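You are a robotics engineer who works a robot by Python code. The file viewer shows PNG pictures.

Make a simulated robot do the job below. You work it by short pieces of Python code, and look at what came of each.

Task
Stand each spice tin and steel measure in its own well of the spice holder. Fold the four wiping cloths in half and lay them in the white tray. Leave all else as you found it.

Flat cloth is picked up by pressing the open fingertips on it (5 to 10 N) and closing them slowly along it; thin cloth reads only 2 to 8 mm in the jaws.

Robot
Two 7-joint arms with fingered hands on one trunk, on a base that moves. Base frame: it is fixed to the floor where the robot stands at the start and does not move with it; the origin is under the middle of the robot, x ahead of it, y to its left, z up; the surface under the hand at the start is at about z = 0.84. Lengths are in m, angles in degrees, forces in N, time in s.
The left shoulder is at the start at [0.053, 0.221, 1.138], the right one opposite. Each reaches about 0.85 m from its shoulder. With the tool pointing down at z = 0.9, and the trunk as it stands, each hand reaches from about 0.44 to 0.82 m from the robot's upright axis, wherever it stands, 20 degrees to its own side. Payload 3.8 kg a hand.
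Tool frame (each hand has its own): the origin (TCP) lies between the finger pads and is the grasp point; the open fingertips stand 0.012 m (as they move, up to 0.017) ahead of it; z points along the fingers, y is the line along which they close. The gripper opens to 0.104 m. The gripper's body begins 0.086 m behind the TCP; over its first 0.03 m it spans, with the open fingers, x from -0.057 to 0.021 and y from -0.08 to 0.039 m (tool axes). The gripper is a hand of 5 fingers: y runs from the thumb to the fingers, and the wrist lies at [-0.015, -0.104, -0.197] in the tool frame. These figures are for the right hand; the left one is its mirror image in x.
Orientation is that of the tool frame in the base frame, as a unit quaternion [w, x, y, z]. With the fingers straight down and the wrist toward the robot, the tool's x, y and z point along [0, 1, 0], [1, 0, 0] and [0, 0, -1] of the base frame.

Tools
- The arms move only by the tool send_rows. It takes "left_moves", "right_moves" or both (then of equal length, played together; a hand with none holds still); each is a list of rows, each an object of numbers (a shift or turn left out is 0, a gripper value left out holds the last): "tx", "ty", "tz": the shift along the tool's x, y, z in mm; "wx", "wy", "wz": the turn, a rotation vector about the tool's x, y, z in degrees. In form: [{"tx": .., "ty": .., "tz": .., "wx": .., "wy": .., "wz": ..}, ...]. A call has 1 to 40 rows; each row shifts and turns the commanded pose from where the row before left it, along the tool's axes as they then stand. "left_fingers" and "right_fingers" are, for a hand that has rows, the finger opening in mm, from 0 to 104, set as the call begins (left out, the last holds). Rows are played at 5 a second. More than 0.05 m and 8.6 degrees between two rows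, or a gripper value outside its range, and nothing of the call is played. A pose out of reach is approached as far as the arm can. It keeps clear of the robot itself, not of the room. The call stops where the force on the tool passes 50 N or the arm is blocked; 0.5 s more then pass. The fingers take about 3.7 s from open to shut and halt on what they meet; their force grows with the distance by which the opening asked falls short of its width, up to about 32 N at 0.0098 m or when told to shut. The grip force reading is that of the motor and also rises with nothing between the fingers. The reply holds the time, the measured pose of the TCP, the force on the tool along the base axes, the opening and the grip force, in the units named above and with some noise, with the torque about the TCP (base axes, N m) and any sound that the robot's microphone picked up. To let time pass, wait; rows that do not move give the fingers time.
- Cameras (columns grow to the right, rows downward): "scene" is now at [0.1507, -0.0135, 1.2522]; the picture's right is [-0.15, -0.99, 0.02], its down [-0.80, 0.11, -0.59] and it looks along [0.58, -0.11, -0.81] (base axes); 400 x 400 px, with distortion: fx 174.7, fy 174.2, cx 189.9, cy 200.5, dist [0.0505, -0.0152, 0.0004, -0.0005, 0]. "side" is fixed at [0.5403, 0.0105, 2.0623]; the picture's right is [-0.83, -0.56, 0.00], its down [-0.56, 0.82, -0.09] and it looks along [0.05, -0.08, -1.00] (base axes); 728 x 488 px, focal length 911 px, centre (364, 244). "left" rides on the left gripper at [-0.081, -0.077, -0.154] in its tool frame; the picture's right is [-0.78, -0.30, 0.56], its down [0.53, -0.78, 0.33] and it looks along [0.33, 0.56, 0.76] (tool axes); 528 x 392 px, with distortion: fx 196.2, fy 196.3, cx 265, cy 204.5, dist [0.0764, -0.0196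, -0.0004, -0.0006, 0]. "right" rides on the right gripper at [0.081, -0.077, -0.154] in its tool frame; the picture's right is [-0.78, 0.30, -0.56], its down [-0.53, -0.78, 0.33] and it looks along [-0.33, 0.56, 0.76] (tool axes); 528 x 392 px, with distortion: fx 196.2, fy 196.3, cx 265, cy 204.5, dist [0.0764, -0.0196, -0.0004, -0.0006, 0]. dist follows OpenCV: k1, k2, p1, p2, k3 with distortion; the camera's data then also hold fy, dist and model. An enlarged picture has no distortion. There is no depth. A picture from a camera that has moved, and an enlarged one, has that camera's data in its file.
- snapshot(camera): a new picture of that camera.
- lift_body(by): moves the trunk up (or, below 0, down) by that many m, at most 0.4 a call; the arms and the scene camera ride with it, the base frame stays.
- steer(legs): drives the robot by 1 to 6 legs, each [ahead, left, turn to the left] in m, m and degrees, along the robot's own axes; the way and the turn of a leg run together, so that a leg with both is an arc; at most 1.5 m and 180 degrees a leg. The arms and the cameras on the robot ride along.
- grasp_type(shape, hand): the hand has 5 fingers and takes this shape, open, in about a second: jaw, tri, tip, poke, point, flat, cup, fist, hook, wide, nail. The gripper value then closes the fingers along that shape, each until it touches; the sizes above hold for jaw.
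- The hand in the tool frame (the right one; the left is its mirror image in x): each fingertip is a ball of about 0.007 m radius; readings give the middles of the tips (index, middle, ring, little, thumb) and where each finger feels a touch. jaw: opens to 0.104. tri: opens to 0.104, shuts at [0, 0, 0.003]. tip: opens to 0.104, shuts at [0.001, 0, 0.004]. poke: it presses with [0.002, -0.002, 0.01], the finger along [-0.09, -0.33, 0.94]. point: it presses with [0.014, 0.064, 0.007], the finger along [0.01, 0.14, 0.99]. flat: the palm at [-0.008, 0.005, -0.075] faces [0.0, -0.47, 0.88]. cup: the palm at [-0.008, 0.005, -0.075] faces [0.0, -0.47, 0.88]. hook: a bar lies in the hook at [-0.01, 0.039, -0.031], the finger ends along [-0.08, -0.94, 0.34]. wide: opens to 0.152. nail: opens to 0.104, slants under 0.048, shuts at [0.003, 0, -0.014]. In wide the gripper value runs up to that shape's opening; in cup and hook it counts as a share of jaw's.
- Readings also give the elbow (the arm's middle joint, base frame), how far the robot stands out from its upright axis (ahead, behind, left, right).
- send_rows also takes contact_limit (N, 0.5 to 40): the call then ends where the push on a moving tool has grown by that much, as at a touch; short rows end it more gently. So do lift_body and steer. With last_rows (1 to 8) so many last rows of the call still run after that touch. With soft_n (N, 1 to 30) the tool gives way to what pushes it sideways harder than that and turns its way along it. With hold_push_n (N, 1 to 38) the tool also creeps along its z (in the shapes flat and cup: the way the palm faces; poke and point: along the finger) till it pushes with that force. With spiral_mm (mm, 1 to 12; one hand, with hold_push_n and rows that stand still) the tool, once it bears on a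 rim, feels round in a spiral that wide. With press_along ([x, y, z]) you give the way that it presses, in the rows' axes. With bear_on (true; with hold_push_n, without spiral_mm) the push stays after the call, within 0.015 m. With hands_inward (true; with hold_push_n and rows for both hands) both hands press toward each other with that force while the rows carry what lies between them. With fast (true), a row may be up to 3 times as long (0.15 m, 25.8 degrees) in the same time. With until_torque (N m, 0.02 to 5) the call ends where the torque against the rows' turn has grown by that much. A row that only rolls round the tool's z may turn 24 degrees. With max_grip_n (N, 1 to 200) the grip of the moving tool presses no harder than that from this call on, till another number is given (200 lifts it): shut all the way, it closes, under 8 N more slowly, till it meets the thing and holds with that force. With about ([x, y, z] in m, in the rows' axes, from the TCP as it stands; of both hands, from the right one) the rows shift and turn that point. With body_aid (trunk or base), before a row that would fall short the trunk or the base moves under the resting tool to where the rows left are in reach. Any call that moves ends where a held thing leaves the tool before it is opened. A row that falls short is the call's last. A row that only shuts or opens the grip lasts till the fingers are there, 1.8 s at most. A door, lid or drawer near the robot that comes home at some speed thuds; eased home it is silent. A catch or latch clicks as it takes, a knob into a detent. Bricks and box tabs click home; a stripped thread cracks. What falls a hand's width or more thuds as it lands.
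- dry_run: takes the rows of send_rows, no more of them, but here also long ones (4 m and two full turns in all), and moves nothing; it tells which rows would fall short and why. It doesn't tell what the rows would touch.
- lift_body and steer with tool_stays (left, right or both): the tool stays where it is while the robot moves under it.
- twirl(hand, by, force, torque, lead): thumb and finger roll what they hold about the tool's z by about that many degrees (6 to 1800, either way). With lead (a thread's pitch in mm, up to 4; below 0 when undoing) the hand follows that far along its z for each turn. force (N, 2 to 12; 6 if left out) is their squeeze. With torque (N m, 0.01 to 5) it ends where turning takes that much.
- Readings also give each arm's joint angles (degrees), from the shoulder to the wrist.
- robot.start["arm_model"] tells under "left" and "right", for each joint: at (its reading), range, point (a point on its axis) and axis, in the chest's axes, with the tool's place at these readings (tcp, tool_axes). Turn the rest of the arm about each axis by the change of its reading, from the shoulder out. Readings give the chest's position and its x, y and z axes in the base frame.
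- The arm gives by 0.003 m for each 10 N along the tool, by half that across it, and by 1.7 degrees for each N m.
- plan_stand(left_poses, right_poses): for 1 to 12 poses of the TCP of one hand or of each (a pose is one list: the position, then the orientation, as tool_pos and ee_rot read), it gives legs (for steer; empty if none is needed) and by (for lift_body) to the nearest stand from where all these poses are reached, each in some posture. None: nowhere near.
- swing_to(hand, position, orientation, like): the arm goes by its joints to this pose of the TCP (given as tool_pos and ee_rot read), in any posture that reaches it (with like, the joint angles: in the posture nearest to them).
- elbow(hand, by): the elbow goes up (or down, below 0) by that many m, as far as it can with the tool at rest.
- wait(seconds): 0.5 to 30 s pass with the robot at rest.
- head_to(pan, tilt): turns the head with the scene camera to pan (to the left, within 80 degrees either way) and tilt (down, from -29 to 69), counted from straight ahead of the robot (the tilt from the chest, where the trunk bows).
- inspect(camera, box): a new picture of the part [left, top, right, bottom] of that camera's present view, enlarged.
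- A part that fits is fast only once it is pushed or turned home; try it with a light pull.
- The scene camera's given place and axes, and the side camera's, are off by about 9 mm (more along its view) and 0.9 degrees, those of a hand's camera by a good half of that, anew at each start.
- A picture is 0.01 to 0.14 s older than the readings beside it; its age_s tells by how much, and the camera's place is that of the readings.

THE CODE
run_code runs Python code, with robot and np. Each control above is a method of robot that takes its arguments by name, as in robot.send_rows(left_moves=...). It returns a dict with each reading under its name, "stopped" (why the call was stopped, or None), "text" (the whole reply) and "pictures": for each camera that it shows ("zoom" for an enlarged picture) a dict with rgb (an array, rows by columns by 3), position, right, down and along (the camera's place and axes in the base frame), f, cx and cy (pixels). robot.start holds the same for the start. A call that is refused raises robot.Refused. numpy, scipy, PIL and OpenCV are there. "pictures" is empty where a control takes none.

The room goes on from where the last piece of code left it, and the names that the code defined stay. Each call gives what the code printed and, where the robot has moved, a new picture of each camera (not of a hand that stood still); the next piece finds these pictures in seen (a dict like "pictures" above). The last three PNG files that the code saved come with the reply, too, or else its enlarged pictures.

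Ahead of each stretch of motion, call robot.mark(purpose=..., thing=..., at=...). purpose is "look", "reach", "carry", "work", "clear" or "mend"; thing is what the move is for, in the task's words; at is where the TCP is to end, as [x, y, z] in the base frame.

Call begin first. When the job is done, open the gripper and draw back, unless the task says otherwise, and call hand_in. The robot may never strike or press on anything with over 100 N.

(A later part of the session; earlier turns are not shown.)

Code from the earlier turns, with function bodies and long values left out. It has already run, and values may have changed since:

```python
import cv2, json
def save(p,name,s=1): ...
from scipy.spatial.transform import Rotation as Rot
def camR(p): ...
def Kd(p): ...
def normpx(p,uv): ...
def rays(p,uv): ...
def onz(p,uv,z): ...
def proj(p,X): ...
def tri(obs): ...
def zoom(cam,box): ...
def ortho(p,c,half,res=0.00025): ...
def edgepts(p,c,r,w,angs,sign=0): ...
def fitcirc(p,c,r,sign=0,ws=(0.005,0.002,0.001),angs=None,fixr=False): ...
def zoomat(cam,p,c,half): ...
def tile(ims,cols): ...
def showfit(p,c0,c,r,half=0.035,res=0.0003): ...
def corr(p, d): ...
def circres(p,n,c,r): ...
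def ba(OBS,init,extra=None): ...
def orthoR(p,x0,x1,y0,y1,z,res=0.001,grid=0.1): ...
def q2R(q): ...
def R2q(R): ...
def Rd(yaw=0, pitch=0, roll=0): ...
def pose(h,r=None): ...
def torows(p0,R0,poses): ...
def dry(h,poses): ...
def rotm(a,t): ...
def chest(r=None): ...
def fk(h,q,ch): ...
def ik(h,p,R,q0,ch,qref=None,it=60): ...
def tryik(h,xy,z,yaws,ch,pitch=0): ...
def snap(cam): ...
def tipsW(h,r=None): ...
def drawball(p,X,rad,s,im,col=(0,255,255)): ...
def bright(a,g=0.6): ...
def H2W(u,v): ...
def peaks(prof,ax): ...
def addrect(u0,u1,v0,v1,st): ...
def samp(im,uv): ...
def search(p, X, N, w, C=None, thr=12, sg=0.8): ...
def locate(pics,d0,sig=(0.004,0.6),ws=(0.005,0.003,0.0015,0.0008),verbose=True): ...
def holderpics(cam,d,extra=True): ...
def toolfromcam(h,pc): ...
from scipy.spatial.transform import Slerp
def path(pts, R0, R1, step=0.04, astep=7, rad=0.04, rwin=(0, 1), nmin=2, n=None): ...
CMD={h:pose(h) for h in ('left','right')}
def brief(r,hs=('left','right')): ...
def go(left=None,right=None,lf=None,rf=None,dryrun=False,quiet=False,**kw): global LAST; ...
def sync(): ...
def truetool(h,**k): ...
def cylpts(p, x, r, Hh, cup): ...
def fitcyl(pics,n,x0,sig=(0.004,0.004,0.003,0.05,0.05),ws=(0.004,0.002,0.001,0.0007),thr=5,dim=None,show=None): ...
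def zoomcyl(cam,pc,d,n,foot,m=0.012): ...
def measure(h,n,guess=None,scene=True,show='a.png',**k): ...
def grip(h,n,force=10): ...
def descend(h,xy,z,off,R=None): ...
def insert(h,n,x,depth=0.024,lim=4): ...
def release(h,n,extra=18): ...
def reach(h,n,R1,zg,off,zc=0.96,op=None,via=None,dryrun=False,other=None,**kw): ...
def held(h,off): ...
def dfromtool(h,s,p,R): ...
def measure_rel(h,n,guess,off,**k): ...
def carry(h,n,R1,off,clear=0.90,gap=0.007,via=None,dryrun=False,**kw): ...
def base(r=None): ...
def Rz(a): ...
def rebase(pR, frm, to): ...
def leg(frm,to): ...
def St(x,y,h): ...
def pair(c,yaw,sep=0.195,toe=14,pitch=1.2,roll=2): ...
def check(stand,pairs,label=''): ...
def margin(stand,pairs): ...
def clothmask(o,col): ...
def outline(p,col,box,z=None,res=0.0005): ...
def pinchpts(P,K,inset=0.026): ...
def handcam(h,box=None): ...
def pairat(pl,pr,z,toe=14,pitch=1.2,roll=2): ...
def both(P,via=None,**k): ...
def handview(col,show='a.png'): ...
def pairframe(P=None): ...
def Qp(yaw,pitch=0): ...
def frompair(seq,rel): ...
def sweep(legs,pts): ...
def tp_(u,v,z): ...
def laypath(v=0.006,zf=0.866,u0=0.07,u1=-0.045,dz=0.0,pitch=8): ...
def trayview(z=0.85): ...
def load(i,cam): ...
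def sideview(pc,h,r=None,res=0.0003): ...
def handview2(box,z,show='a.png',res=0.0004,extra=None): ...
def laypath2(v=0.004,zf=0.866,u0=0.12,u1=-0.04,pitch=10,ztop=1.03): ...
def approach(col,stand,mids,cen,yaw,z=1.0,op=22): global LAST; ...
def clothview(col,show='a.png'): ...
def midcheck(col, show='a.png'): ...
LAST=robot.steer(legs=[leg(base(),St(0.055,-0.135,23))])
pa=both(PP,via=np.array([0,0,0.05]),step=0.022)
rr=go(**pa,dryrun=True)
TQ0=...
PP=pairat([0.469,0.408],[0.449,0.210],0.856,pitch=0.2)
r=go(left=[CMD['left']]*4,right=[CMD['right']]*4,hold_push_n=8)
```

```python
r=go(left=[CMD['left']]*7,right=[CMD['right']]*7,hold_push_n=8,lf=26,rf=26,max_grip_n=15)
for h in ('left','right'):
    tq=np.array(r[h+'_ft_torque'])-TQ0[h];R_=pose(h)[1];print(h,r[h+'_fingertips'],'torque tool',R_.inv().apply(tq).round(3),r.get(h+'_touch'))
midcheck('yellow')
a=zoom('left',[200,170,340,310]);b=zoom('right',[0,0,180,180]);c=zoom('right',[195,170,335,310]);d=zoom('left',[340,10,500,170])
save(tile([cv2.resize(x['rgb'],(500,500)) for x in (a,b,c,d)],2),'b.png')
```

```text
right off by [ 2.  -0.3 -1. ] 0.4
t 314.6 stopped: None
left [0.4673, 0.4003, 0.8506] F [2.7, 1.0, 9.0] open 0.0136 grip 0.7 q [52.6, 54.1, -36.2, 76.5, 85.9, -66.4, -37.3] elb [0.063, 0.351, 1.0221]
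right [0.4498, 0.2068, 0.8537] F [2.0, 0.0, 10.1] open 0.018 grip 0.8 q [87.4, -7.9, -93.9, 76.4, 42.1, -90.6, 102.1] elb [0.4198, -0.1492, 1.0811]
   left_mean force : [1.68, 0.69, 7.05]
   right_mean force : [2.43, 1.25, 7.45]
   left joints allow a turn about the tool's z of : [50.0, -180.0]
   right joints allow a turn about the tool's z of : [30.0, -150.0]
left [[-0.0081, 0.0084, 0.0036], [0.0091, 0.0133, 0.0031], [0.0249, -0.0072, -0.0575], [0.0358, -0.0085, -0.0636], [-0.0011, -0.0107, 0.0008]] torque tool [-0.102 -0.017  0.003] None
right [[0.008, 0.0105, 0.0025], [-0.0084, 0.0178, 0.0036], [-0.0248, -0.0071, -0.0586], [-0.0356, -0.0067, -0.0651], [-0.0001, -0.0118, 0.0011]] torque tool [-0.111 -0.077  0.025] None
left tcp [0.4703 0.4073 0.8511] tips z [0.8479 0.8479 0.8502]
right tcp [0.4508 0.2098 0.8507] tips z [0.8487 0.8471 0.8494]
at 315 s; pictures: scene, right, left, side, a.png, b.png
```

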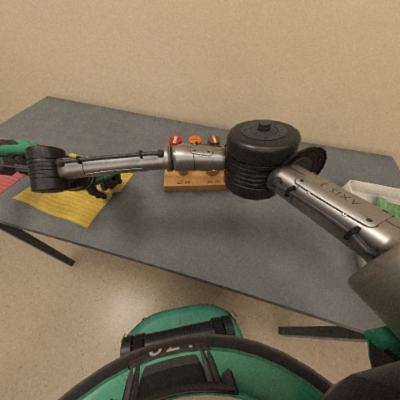

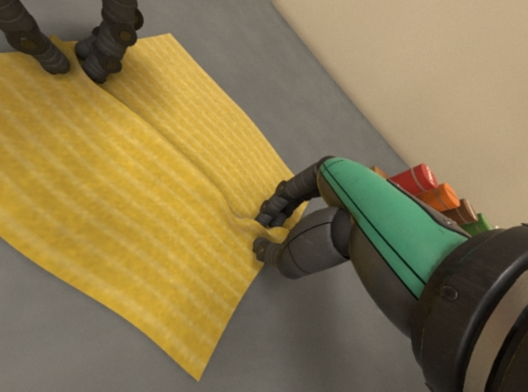

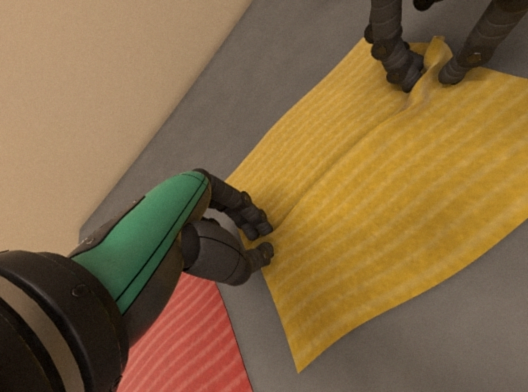

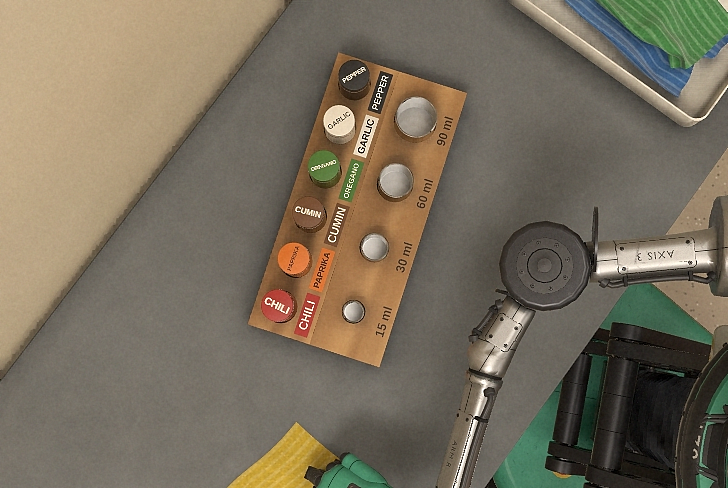

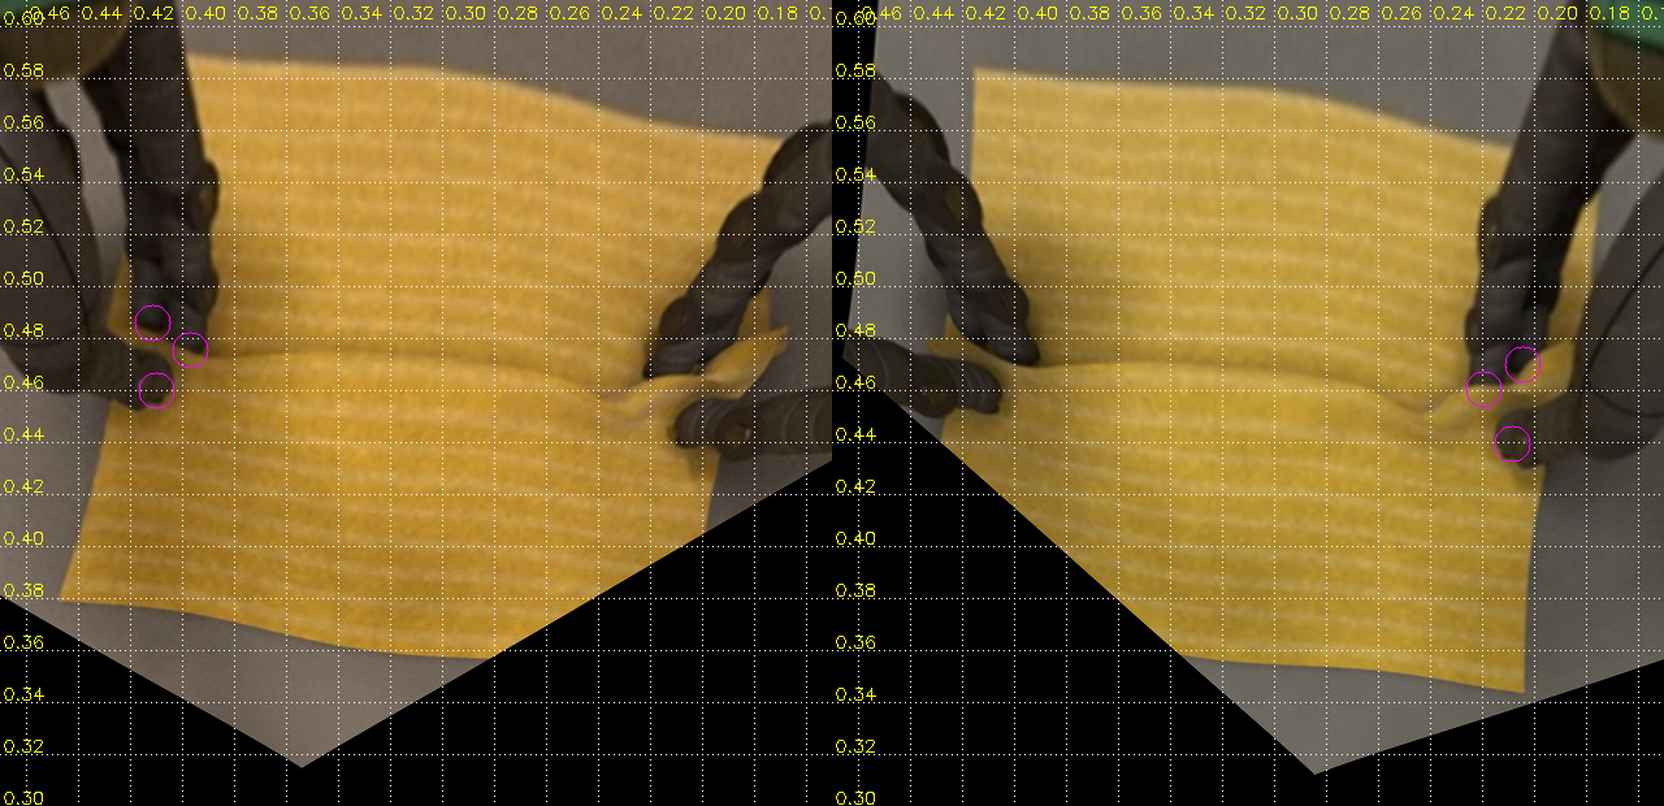

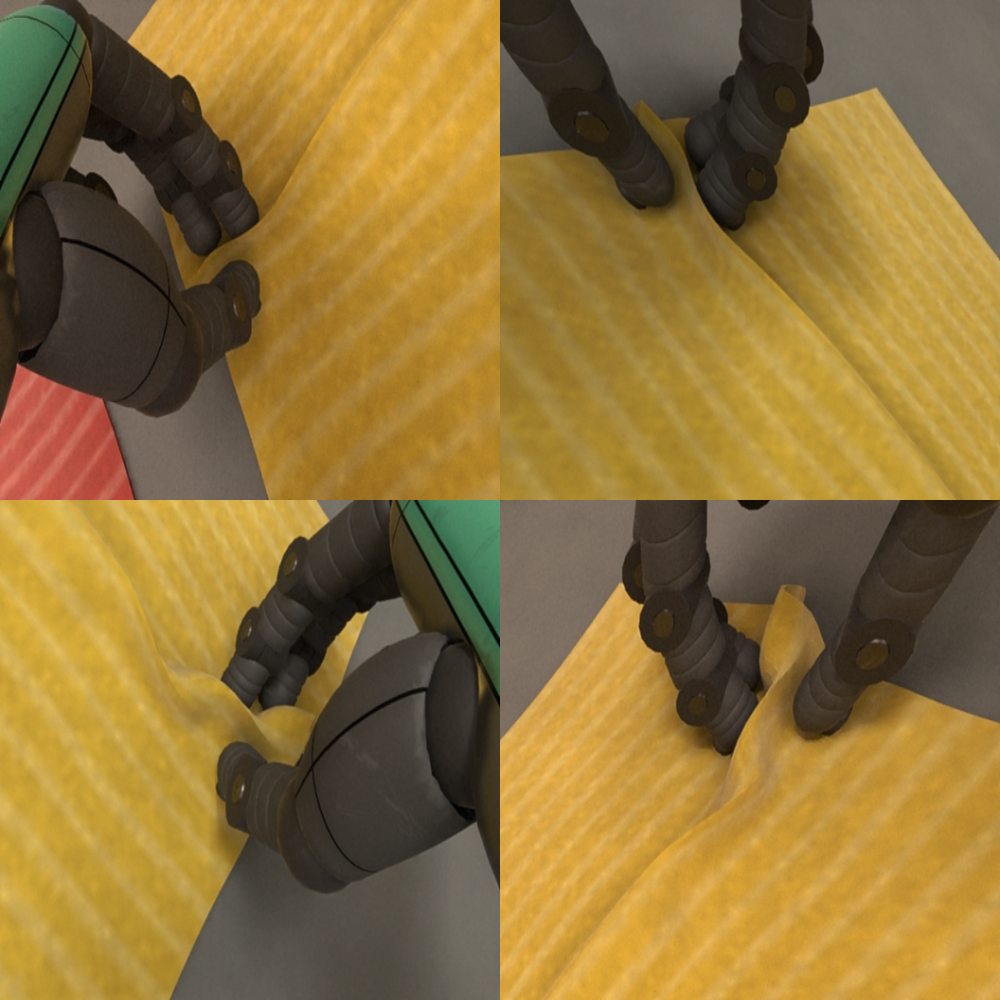

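```python
p,R_=CMD['left'];R2=R_*Rot.from_euler('x',-3,degrees=True)
L=path([p,p+[0.018,-0.0015,0]],R_,R2,n=6,rwin=(0,0.15))
r=go(left=L,right=[CMD['right']]*6,hold_push_n=7)
for h in ('left','right'):
    tq=np.array(r[h+'_ft_torque'])-TQ0[h];R_=pose(h)[1];print(h,r[h+'_fingertips'],'torque tool',R_.inv().apply(tq).round(3),r.get(h+'_touch'))
midcheck('yellow')
a=zoom('left',[200,170,340,310]);b=zoom('right',[0,0,180,180]);c=zoom('right',[195,170,335,310]);d=zoom('left',[340,10,500,170])
save(tile([cv2.resize(x['rgb'],(500,500)) for x in (a,b,c,d)],2),'b.png')
```

```text
left off by [-7.6  0.   2.7] 0.8
t 316.1 stopped: stopped in row 6 (left hand): the held thing left the tool; the commanded pose is now the measured one
left [0.4777, 0.3988, 0.8533] F [-0.3, -1.7, 2.7] open 0.0275 grip 0.0 q [52.6, 53.1, -35.4, 75.7, 86.6, -65.2, -38.2] elb [0.067, 0.3491, 1.019]
right [0.4505, 0.2074, 0.8546] F [1.1, 0.1, 3.4] open 0.0167 grip 0.3 q [87.5, -7.9, -93.8, 76.4, 42.1, -90.8, 102.1] elb [0.421, -0.149, 1.0818]
   left joints allow a turn about the tool's z of : [50.0, -180.0]
   right joints allow a turn about the tool's z of : [30.0, -150.0]
   stopped in row 6 (left hand) : the held thing left the tool; the commanded pose is now the measured one
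left [[-0.0092, 0.0195, 0.0029], [0.0083, 0.0204, 0.0033], [0.0251, -0.0068, -0.055], [0.0363, -0.0086, -0.062], [-0.0008, -0.0223, 0.0028]] torque tool [ 0.049 -0.005 -0.042] None
right [[0.0084, 0.0116, 0.0041], [-0.008, 0.0171, 0.0043], [-0.0249, -0.0069, -0.0574], [-0.0356, -0.0078, -0.0634], [0.0004, -0.0143, 0.0017]] torque tool [-0.044 -0.057  0.048] None
left tcp [0.4807 0.4058 0.8538] tips z [0.8522 0.8513 0.8498]
right tcp [0.4515 0.2104 0.8516] tips z [0.848  0.8473 0.8497]
at 316 s; pictures: scene, left, side, a.png, b.png
```

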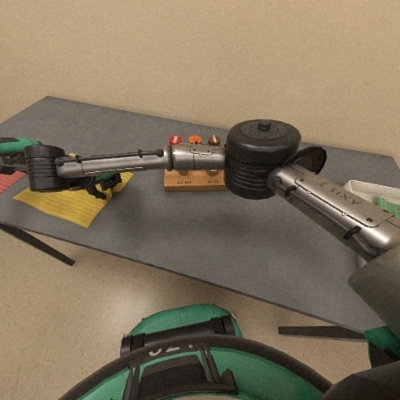

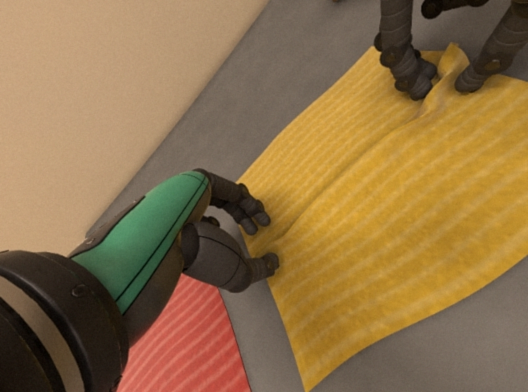

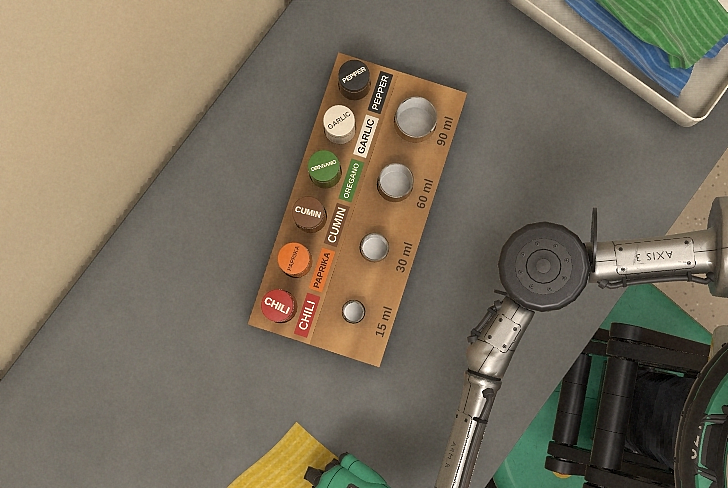

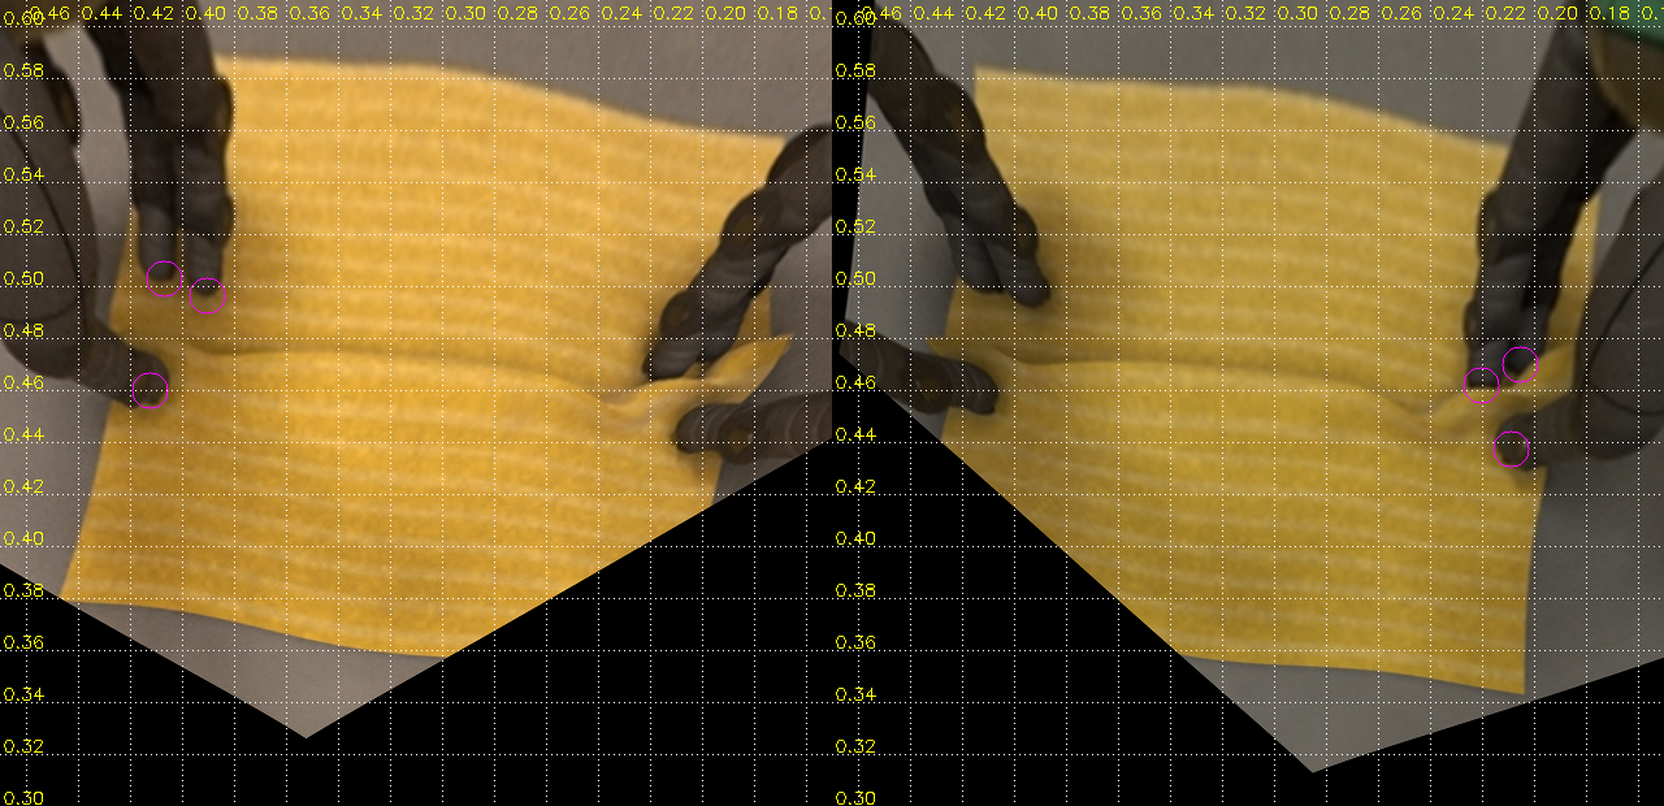

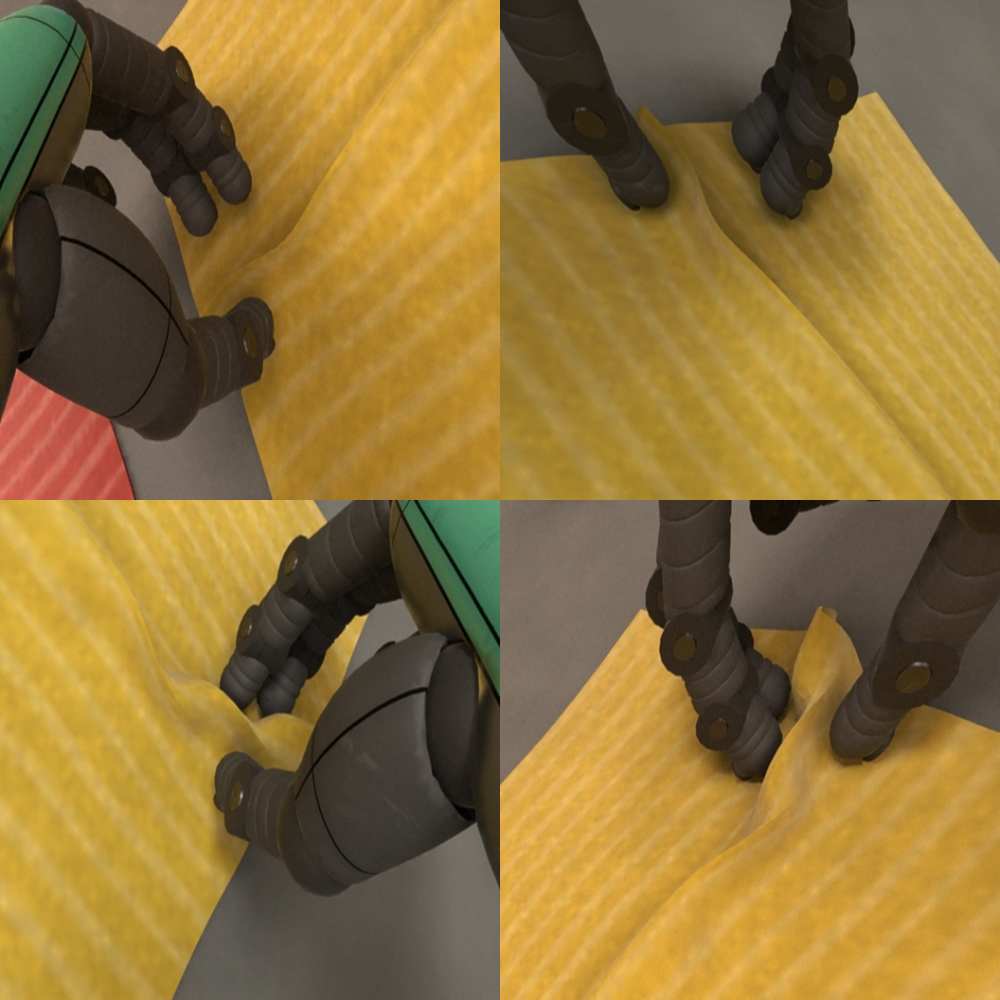

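```python
p,R_=CMD['left'];R2=R_*Rot.from_euler('x',1.8,degrees=True)
d=np.array([0.016,-0.003,0]);sl=Slerp([0,1],Rot.concatenate([R_,R2]))
L=[(p+d*f,sl(min(1,f*2.5))) for f in (0.3,0.55,0.8,1.0)];L+=[L[-1]]*5
r=go(left=L,right=[CMD['right']]*9,hold_push_n=7,lf=0,rf=0,max_grip_n=15)
for h in ('left','right'):
    tq=np.array(r[h+'_ft_torque'])-TQ0[h];R_=pose(h)[1];print(h,r[h+'_fingertips'],'torque tool',R_.inv().apply(tq).round(3),r.get(h+'_touch'))
midcheck('yellow')
a=zoom('left',[200,170,340,310]);b=zoom('right',[0,0,180,180]);c=zoom('right',[195,170,335,310]);d=zoom('left',[340,10,500,170])
save(tile([cv2.resize(x['rgb'],(500,500)) for x in (a,b,c,d)],2),'b.png')
```

```text
t 318.4 stopped: None
left [0.4932, 0.3972, 0.8527] F [-1.7, 0.3, 4.3] open 0.0003 grip 15.5 q [56.5, 49.4, -37.4, 71.5, 83.7, -67.0, -37.7] elb [0.0888, 0.344, 1.02]
right [0.4504, 0.208, 0.8538] F [0.3, 1.0, 5.8] open 0.0061 grip 15.2 q [87.3, -7.9, -93.9, 76.2, 41.8, -90.6, 102.1] elb [0.4201, -0.148, 1.0809]
   left_mean force : [-1.79, -0.2, 3.64]
   right_mean force : [0.2, 1.04, 7.24]
   left joints allow a turn about the tool's z of : [40.0, -170.0]
   right joints allow a turn about the tool's z of : [30.0, -150.0]
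left [[-0.0078, -0.0027, 0.0031], [0.0094, -0.0029, 0.0027], [0.025, -0.0076, -0.0568], [0.0361, -0.0077, -0.0641], [-0.0008, -0.0128, 0.0019]] torque tool [ 0.009 -0.003 -0.   ] None
right [[0.0081, 0.0059, 0.0038], [-0.0089, 0.0084, 0.0035], [-0.0252, -0.0044, -0.066], [-0.037, -0.0058, -0.0708], [0.0001, -0.0075, 0.0012]] torque tool [-0.07  -0.021  0.047] None
left tcp [0.4962 0.4042 0.8532] tips z [0.8503 0.8501 0.851 ]
right tcp [0.4514 0.211  0.8508] tips z [0.8474 0.8471 0.8495]
at 319 s; pictures: scene, right, left, side, a.png, b.png
```

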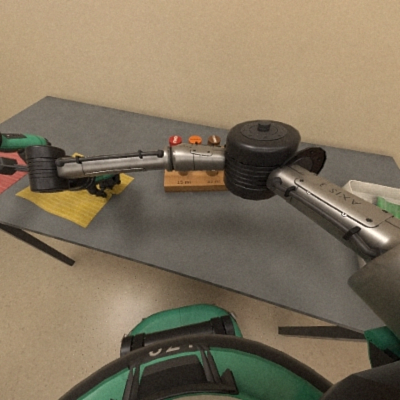

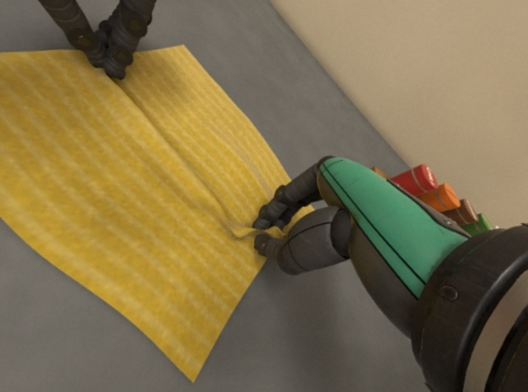

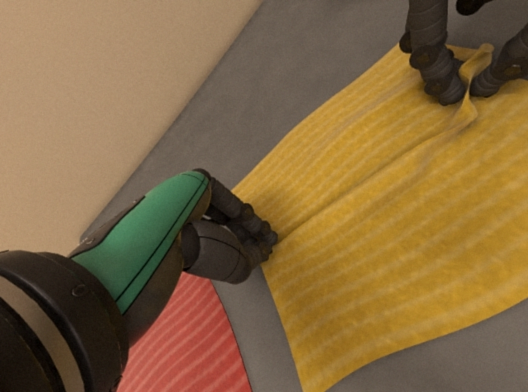

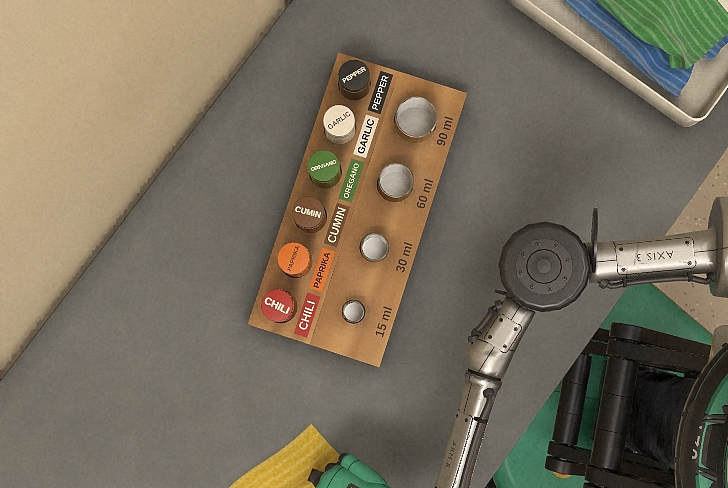

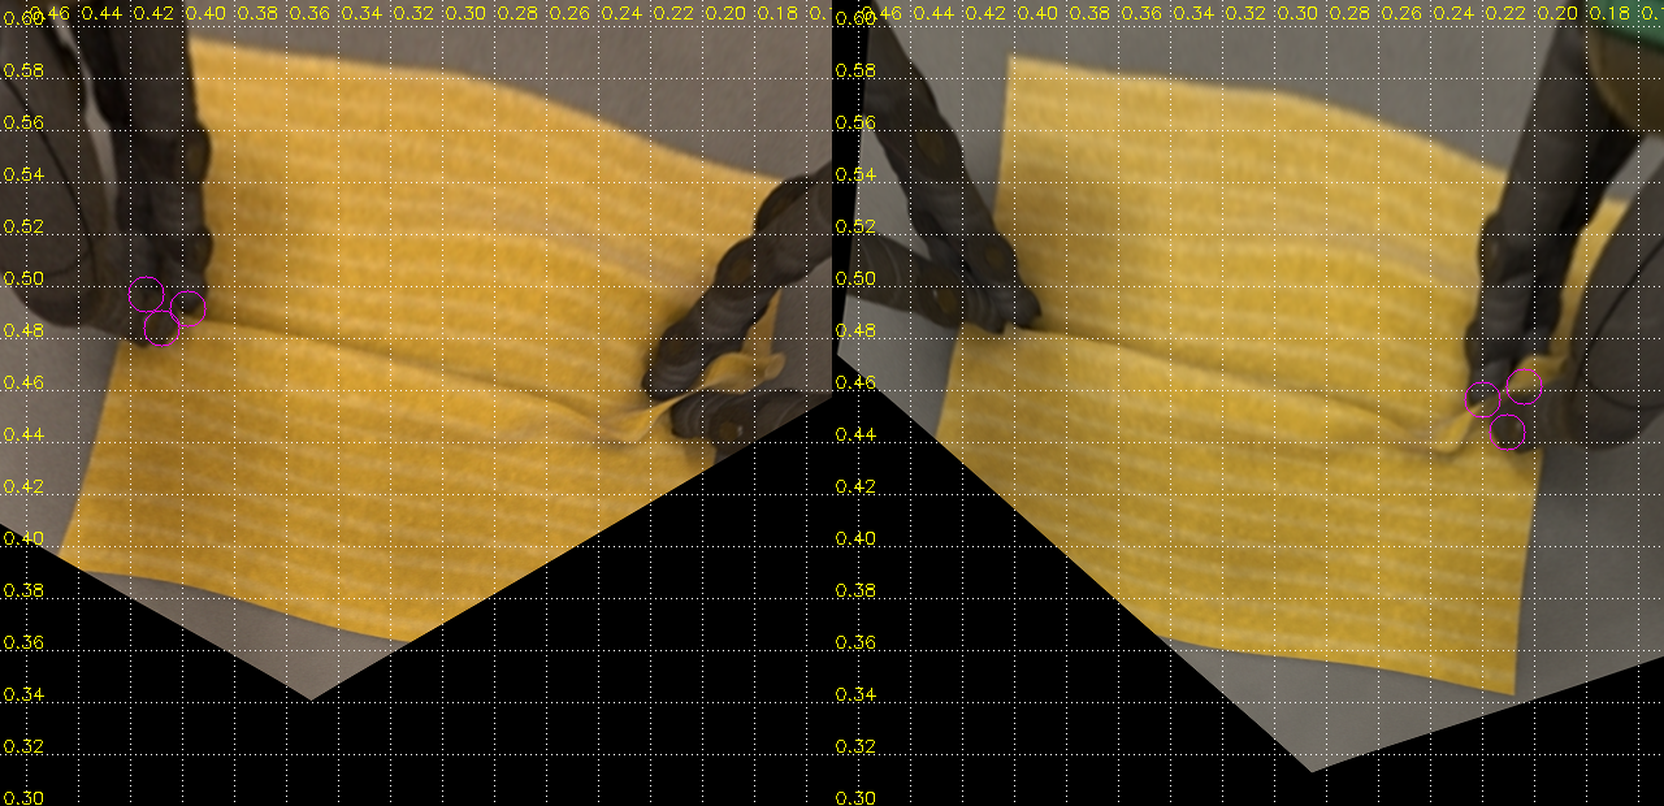

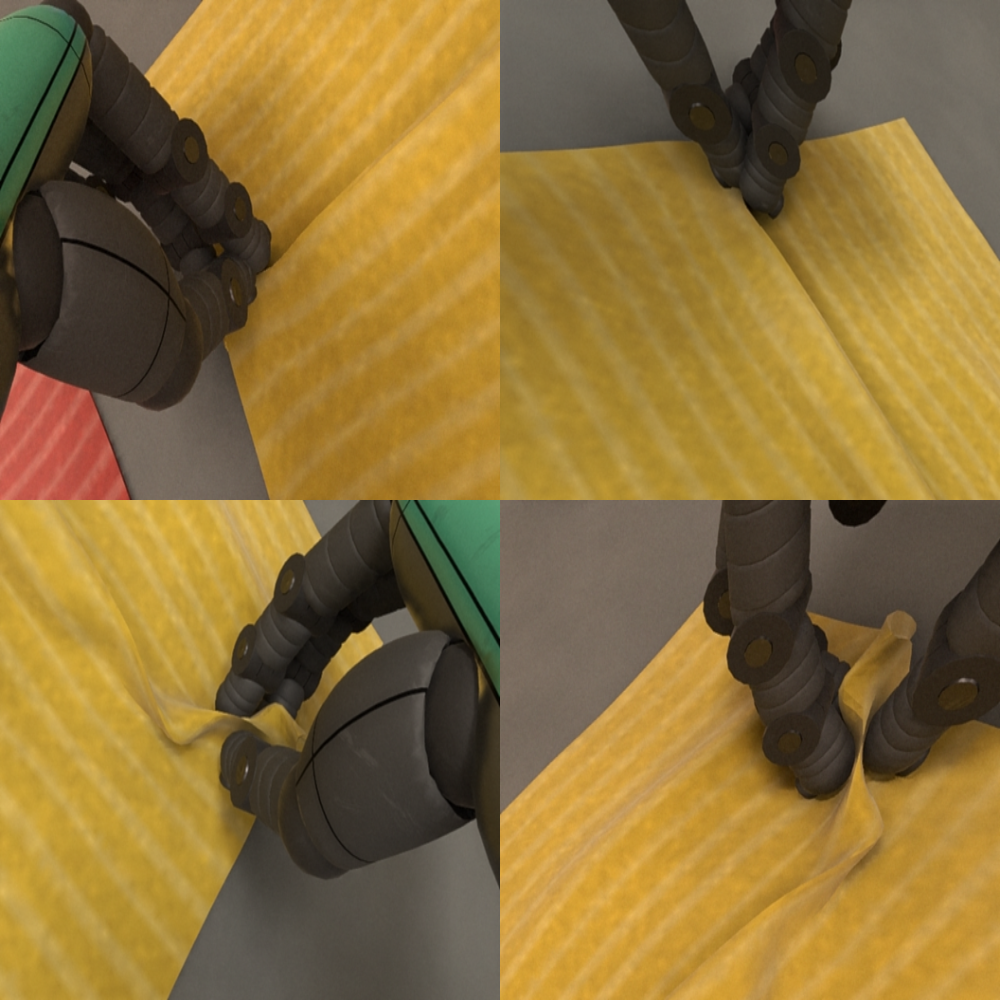

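```python
robot.mark(purpose='mend',thing='yellow wiping cloth',at=[0.466,0.408,0.852])
p,R_=CMD['left']
d=np.array([-0.030,0.002,0])
L=[(p+d*min(1,k/10),R_) for k in range(1,13)]
r=go(left=L,hold_push_n=7,lf=62)
for h in ('left',):
    tq=np.array(r[h+'_ft_torque'])-TQ0[h];R_=pose(h)[1];print(h,r[h+'_fingertips'],'torque tool',R_.inv().apply(tq).round(3),r.get(h+'_touch'))
midcheck('yellow')
a=zoom('left',[200,170,340,310]);b=zoom('right',[0,0,180,180])
save(tile([cv2.resize(x['rgb'],(600,600)) for x in (a,b)],2),'b.png')
```

```text
left off by [ 2.  -0.8 -0.1] 0.1
t 321.7 stopped: None
left [0.4652, 0.3984, 0.8526] F [4.8, -0.6, 7.4] open 0.0639 grip 0.0 q [51.3, 54.8, -35.1, 78.0, 86.2, -66.0, -36.8] elb [0.0581, 0.3509, 1.0211]
   left_mean force : [4.81, -0.23, 7.21]
   right_mean force : [-0.61, 1.04, 6.68]
   left joints allow a turn about the tool's z of : [60.0, -190.0]
left [[-0.0071, 0.0384, 0.0035], [0.0086, 0.0387, 0.0044], [0.0243, -0.007, -0.0556], [0.0361, -0.0074, -0.0621], [0.0003, -0.0391, 0.0037]] torque tool [0.211 0.051 0.035] None
left tcp [0.4682 0.4054 0.8531] tips z [0.8508 0.8494 0.8484]
right tcp [0.4515 0.2109 0.8507] tips z [0.8474 0.847  0.8494]
at 322 s; pictures: scene, left, side, a.png, b.png
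```

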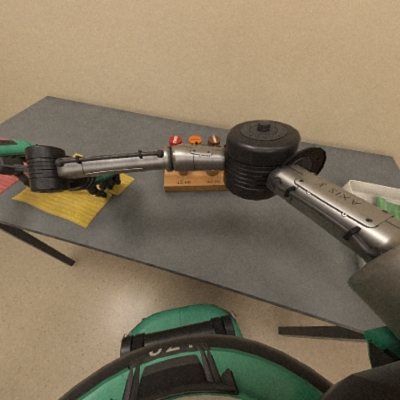

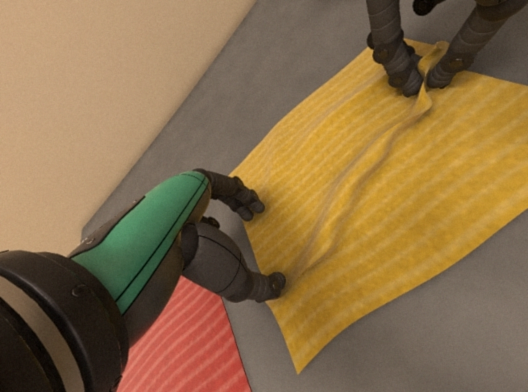

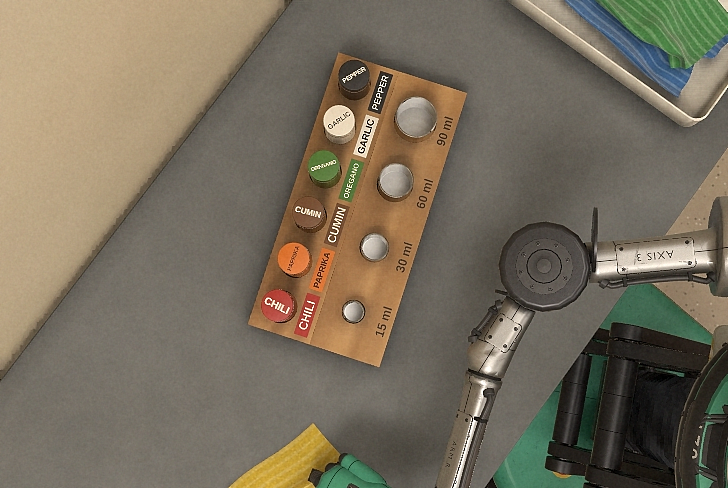

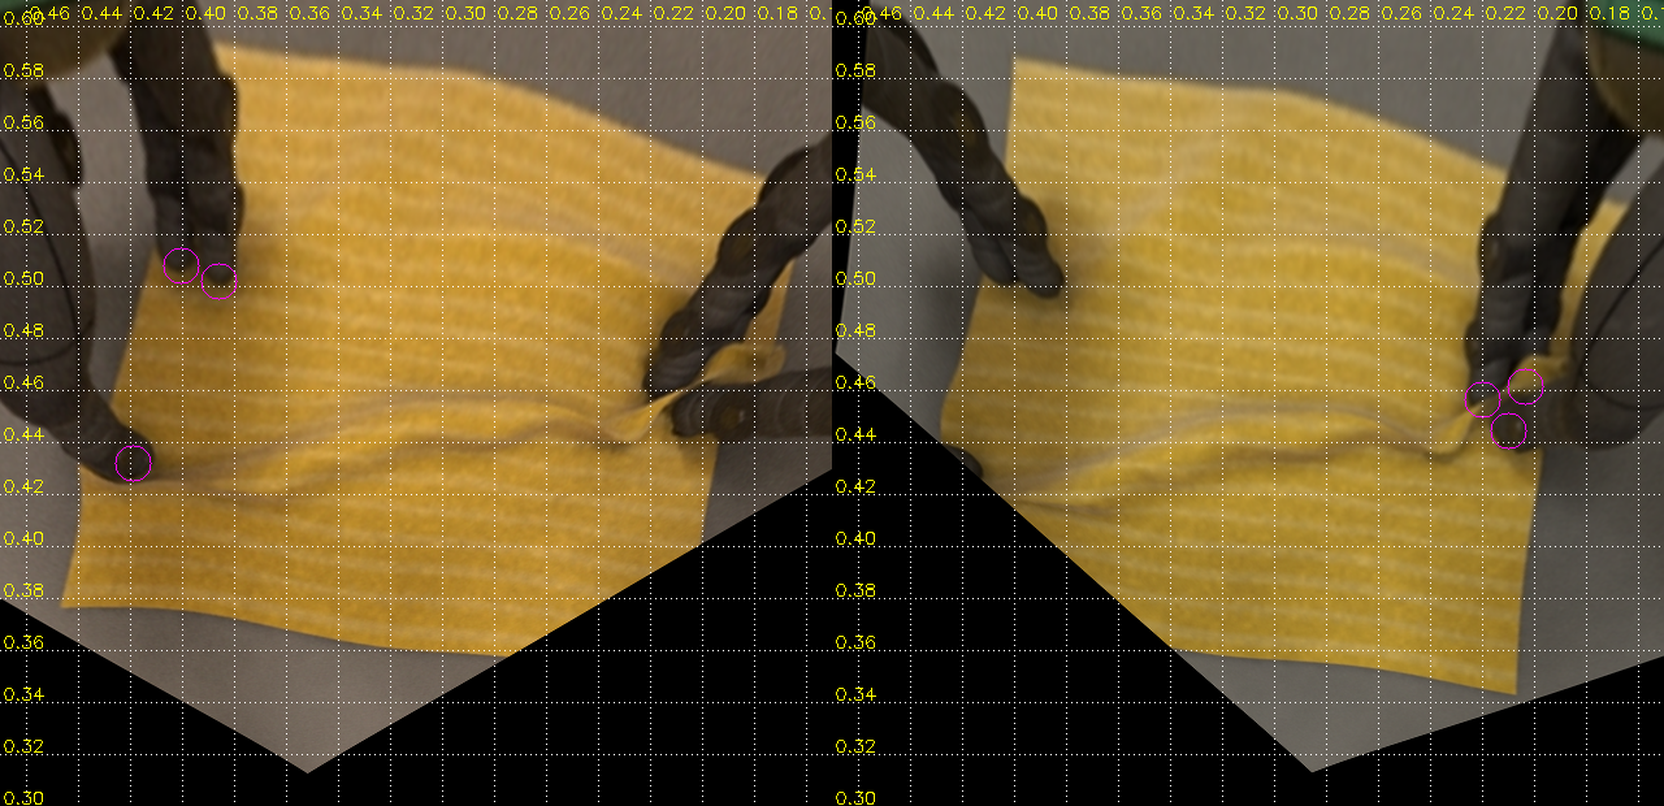

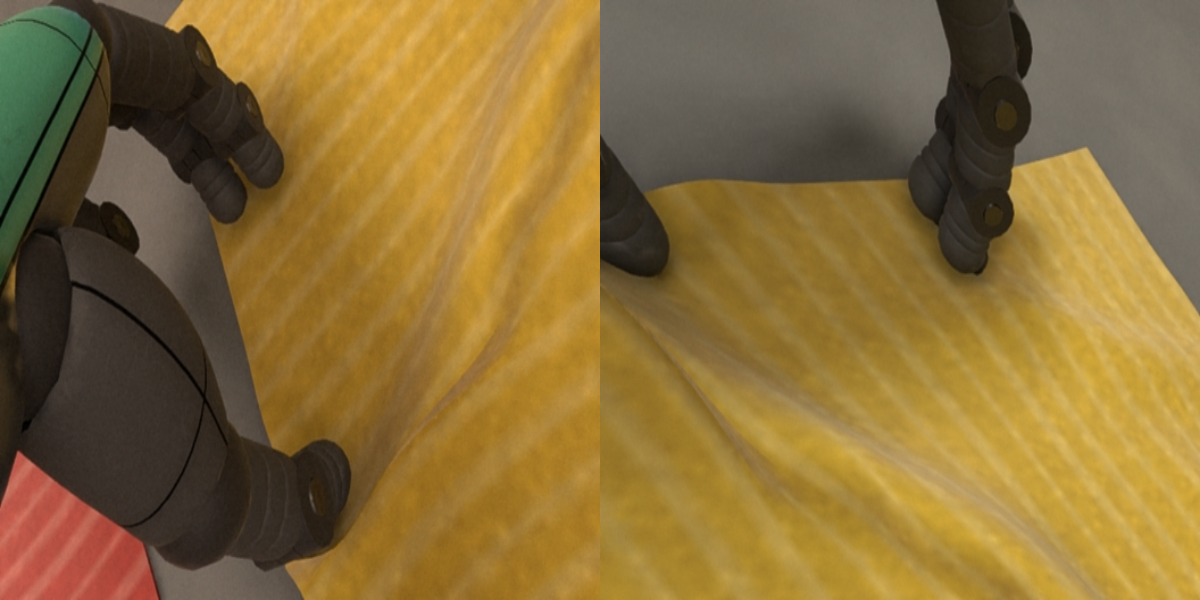

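```python
PP=pairat([0.481,0.398],[0.466,0.203],0.856,pitch=-0.2)
p,R_=CMD['left']
r=go(left=path([p,p+[0,0,0.012]],R_,R_,n=2),quiet=True)
p,R_=CMD['left']
r=go(left=path([p,p+[0.003,-0.002,0.008],PP['left'][0]+[0,0,0.012],PP['left'][0]],R_,PP['left'][1],n=6,rad=0.006),lf=72)
r=go(left=[CMD['left']]*4,hold_push_n=9)
for h in ('left',):
    tq=np.array(r[h+'_ft_torque'])-TQ0[h];R_=pose(h)[1];print(h,r[h+'_fingertips'],'torque tool',R_.inv().apply(tq).round(3),r.get(h+'_touch'))
midcheck('yellow')
```

```text
left off by [-2.2  1.  -4.5] 0.1
t 324.5 stopped: None
left [0.4782, 0.391, 0.8561] F [-0.1, 0.0, 0.5] open 0.0717 grip 0.0 q [54.2, 52.2, -36.7, 77.0, 82.7, -67.5, -33.3] elb [0.074, 0.348, 1.0211]
   left joints allow a turn about the tool's z of : [50.0, -180.0]
left off by [ 0.7 -0.5 -3.9] 0.6
t 325.7 stopped: None
left [0.4787, 0.3905, 0.8516] F [-0.3, 0.4, 7.6] open 0.0721 grip 0.2 q [53.5, 52.0, -36.5, 76.8, 82.8, -66.7, -33.8] elb [0.073, 0.347, 1.019]
   left_mean force : [-0.06, 0.22, 4.87]
   right_mean force : [-0.05, 0.49, 6.49]
   left joints allow a turn about the tool's z of : [50.0, -170.0]
left [[-0.0081, 0.0436, 0.0035], [0.0092, 0.0423, 0.0027], [0.0243, -0.007, -0.0556], [0.0361, -0.0074, -0.0621], [-0.0001, -0.0441, 0.003]] torque tool [-0.253  0.064  0.009] None
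left tcp [0.4817 0.3975 0.8521] tips z [0.8491 0.8493 0.8489]
right tcp [0.4514 0.2109 0.8508] tips z [0.8479 0.8471 0.8495]
at 326 s; pictures: scene, left, side, a.png
```

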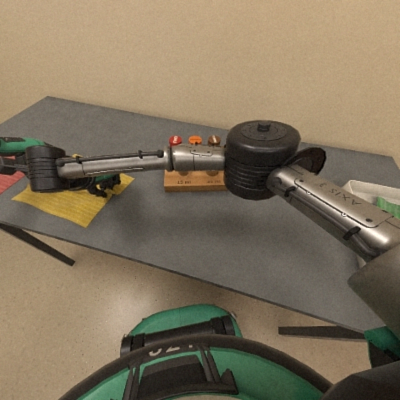

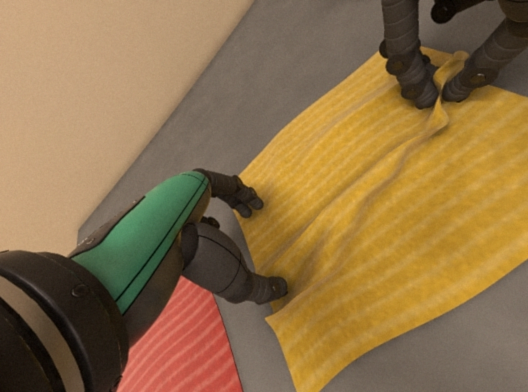

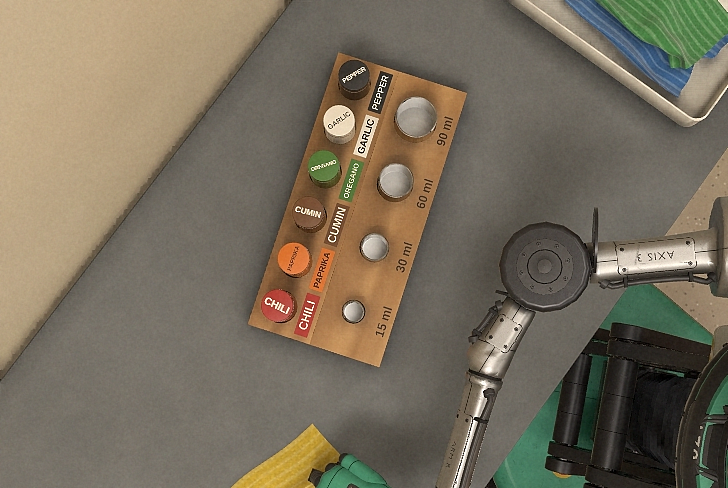

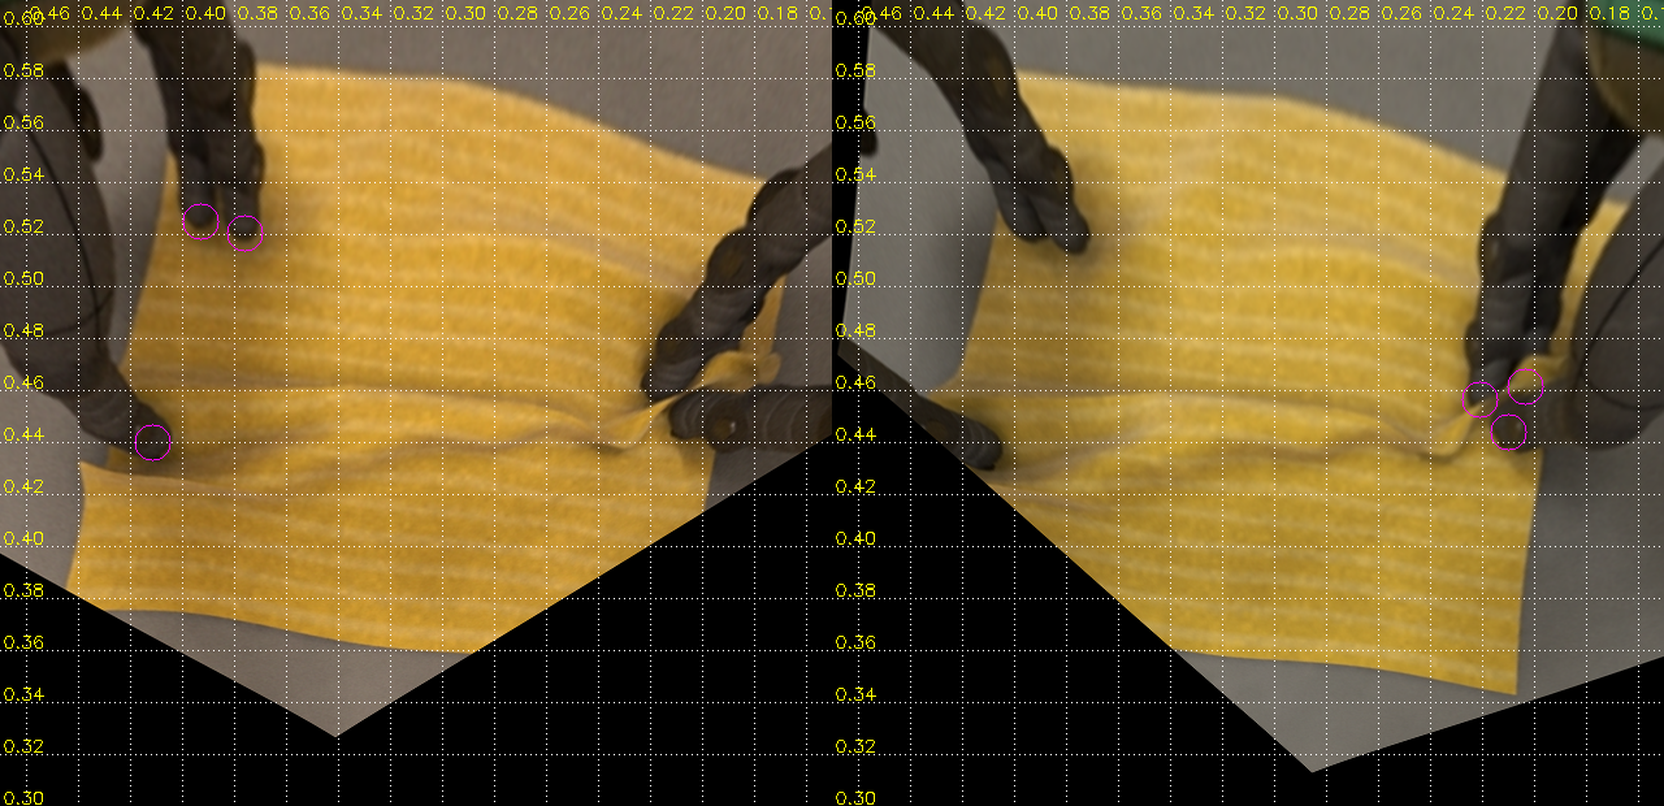

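```python
robot.mark(purpose='work',thing='yellow wiping cloth',at=[0.481,0.398,0.851])
p,R_=CMD['left'];R2=R_*Rot.from_euler('x',-0.5,degrees=True)
r=go(left=[(p,R2)]*9,hold_push_n=9,lf=26,max_grip_n=15)
for h in ('left',):
    tq=np.array(r[h+'_ft_torque'])-TQ0[h];R_=pose(h)[1];print(h,r[h+'_fingertips'],'torque tool',R_.inv().apply(tq).round(3),r.get(h+'_touch'))
midcheck('yellow')
a=zoom('left',[200,170,340,310]);b=zoom('right',[0,0,180,180])
save(tile([cv2.resize(x['rgb'],(600,600)) for x in (a,b)],2),'b.png')
```

```text
left off by [ 1.8 -1.3 -1. ] 0.2
t 328.0 stopped: None
left [0.4805, 0.3892, 0.8506] F [3.0, -1.9, 8.6] open 0.0201 grip 2.2 q [53.2, 51.9, -36.3, 76.6, 83.2, -66.2, -34.4] elb [0.0731, 0.3468, 1.0181]
   left_mean force : [1.83, -0.89, 8.0]
   right_mean force : [-0.1, 1.24, 6.33]
   left joints allow a turn about the tool's z of : [50.0, -170.0]
left [[-0.0083, 0.0055, 0.0036], [0.0093, 0.0247, 0.0029], [0.0249, -0.0044, -0.0652], [0.0367, -0.006, -0.0699], [-0.0005, -0.0091, 0.0006]] torque tool [-0.211  0.06   0.029] None
left tcp [0.4835 0.3962 0.8511] tips z [0.8479 0.8483 0.8504]
right tcp [0.4514 0.2109 0.8508] tips z [0.8479 0.8471 0.8495]
at 328 s; pictures: scene, left, side, a.png, b.png
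```

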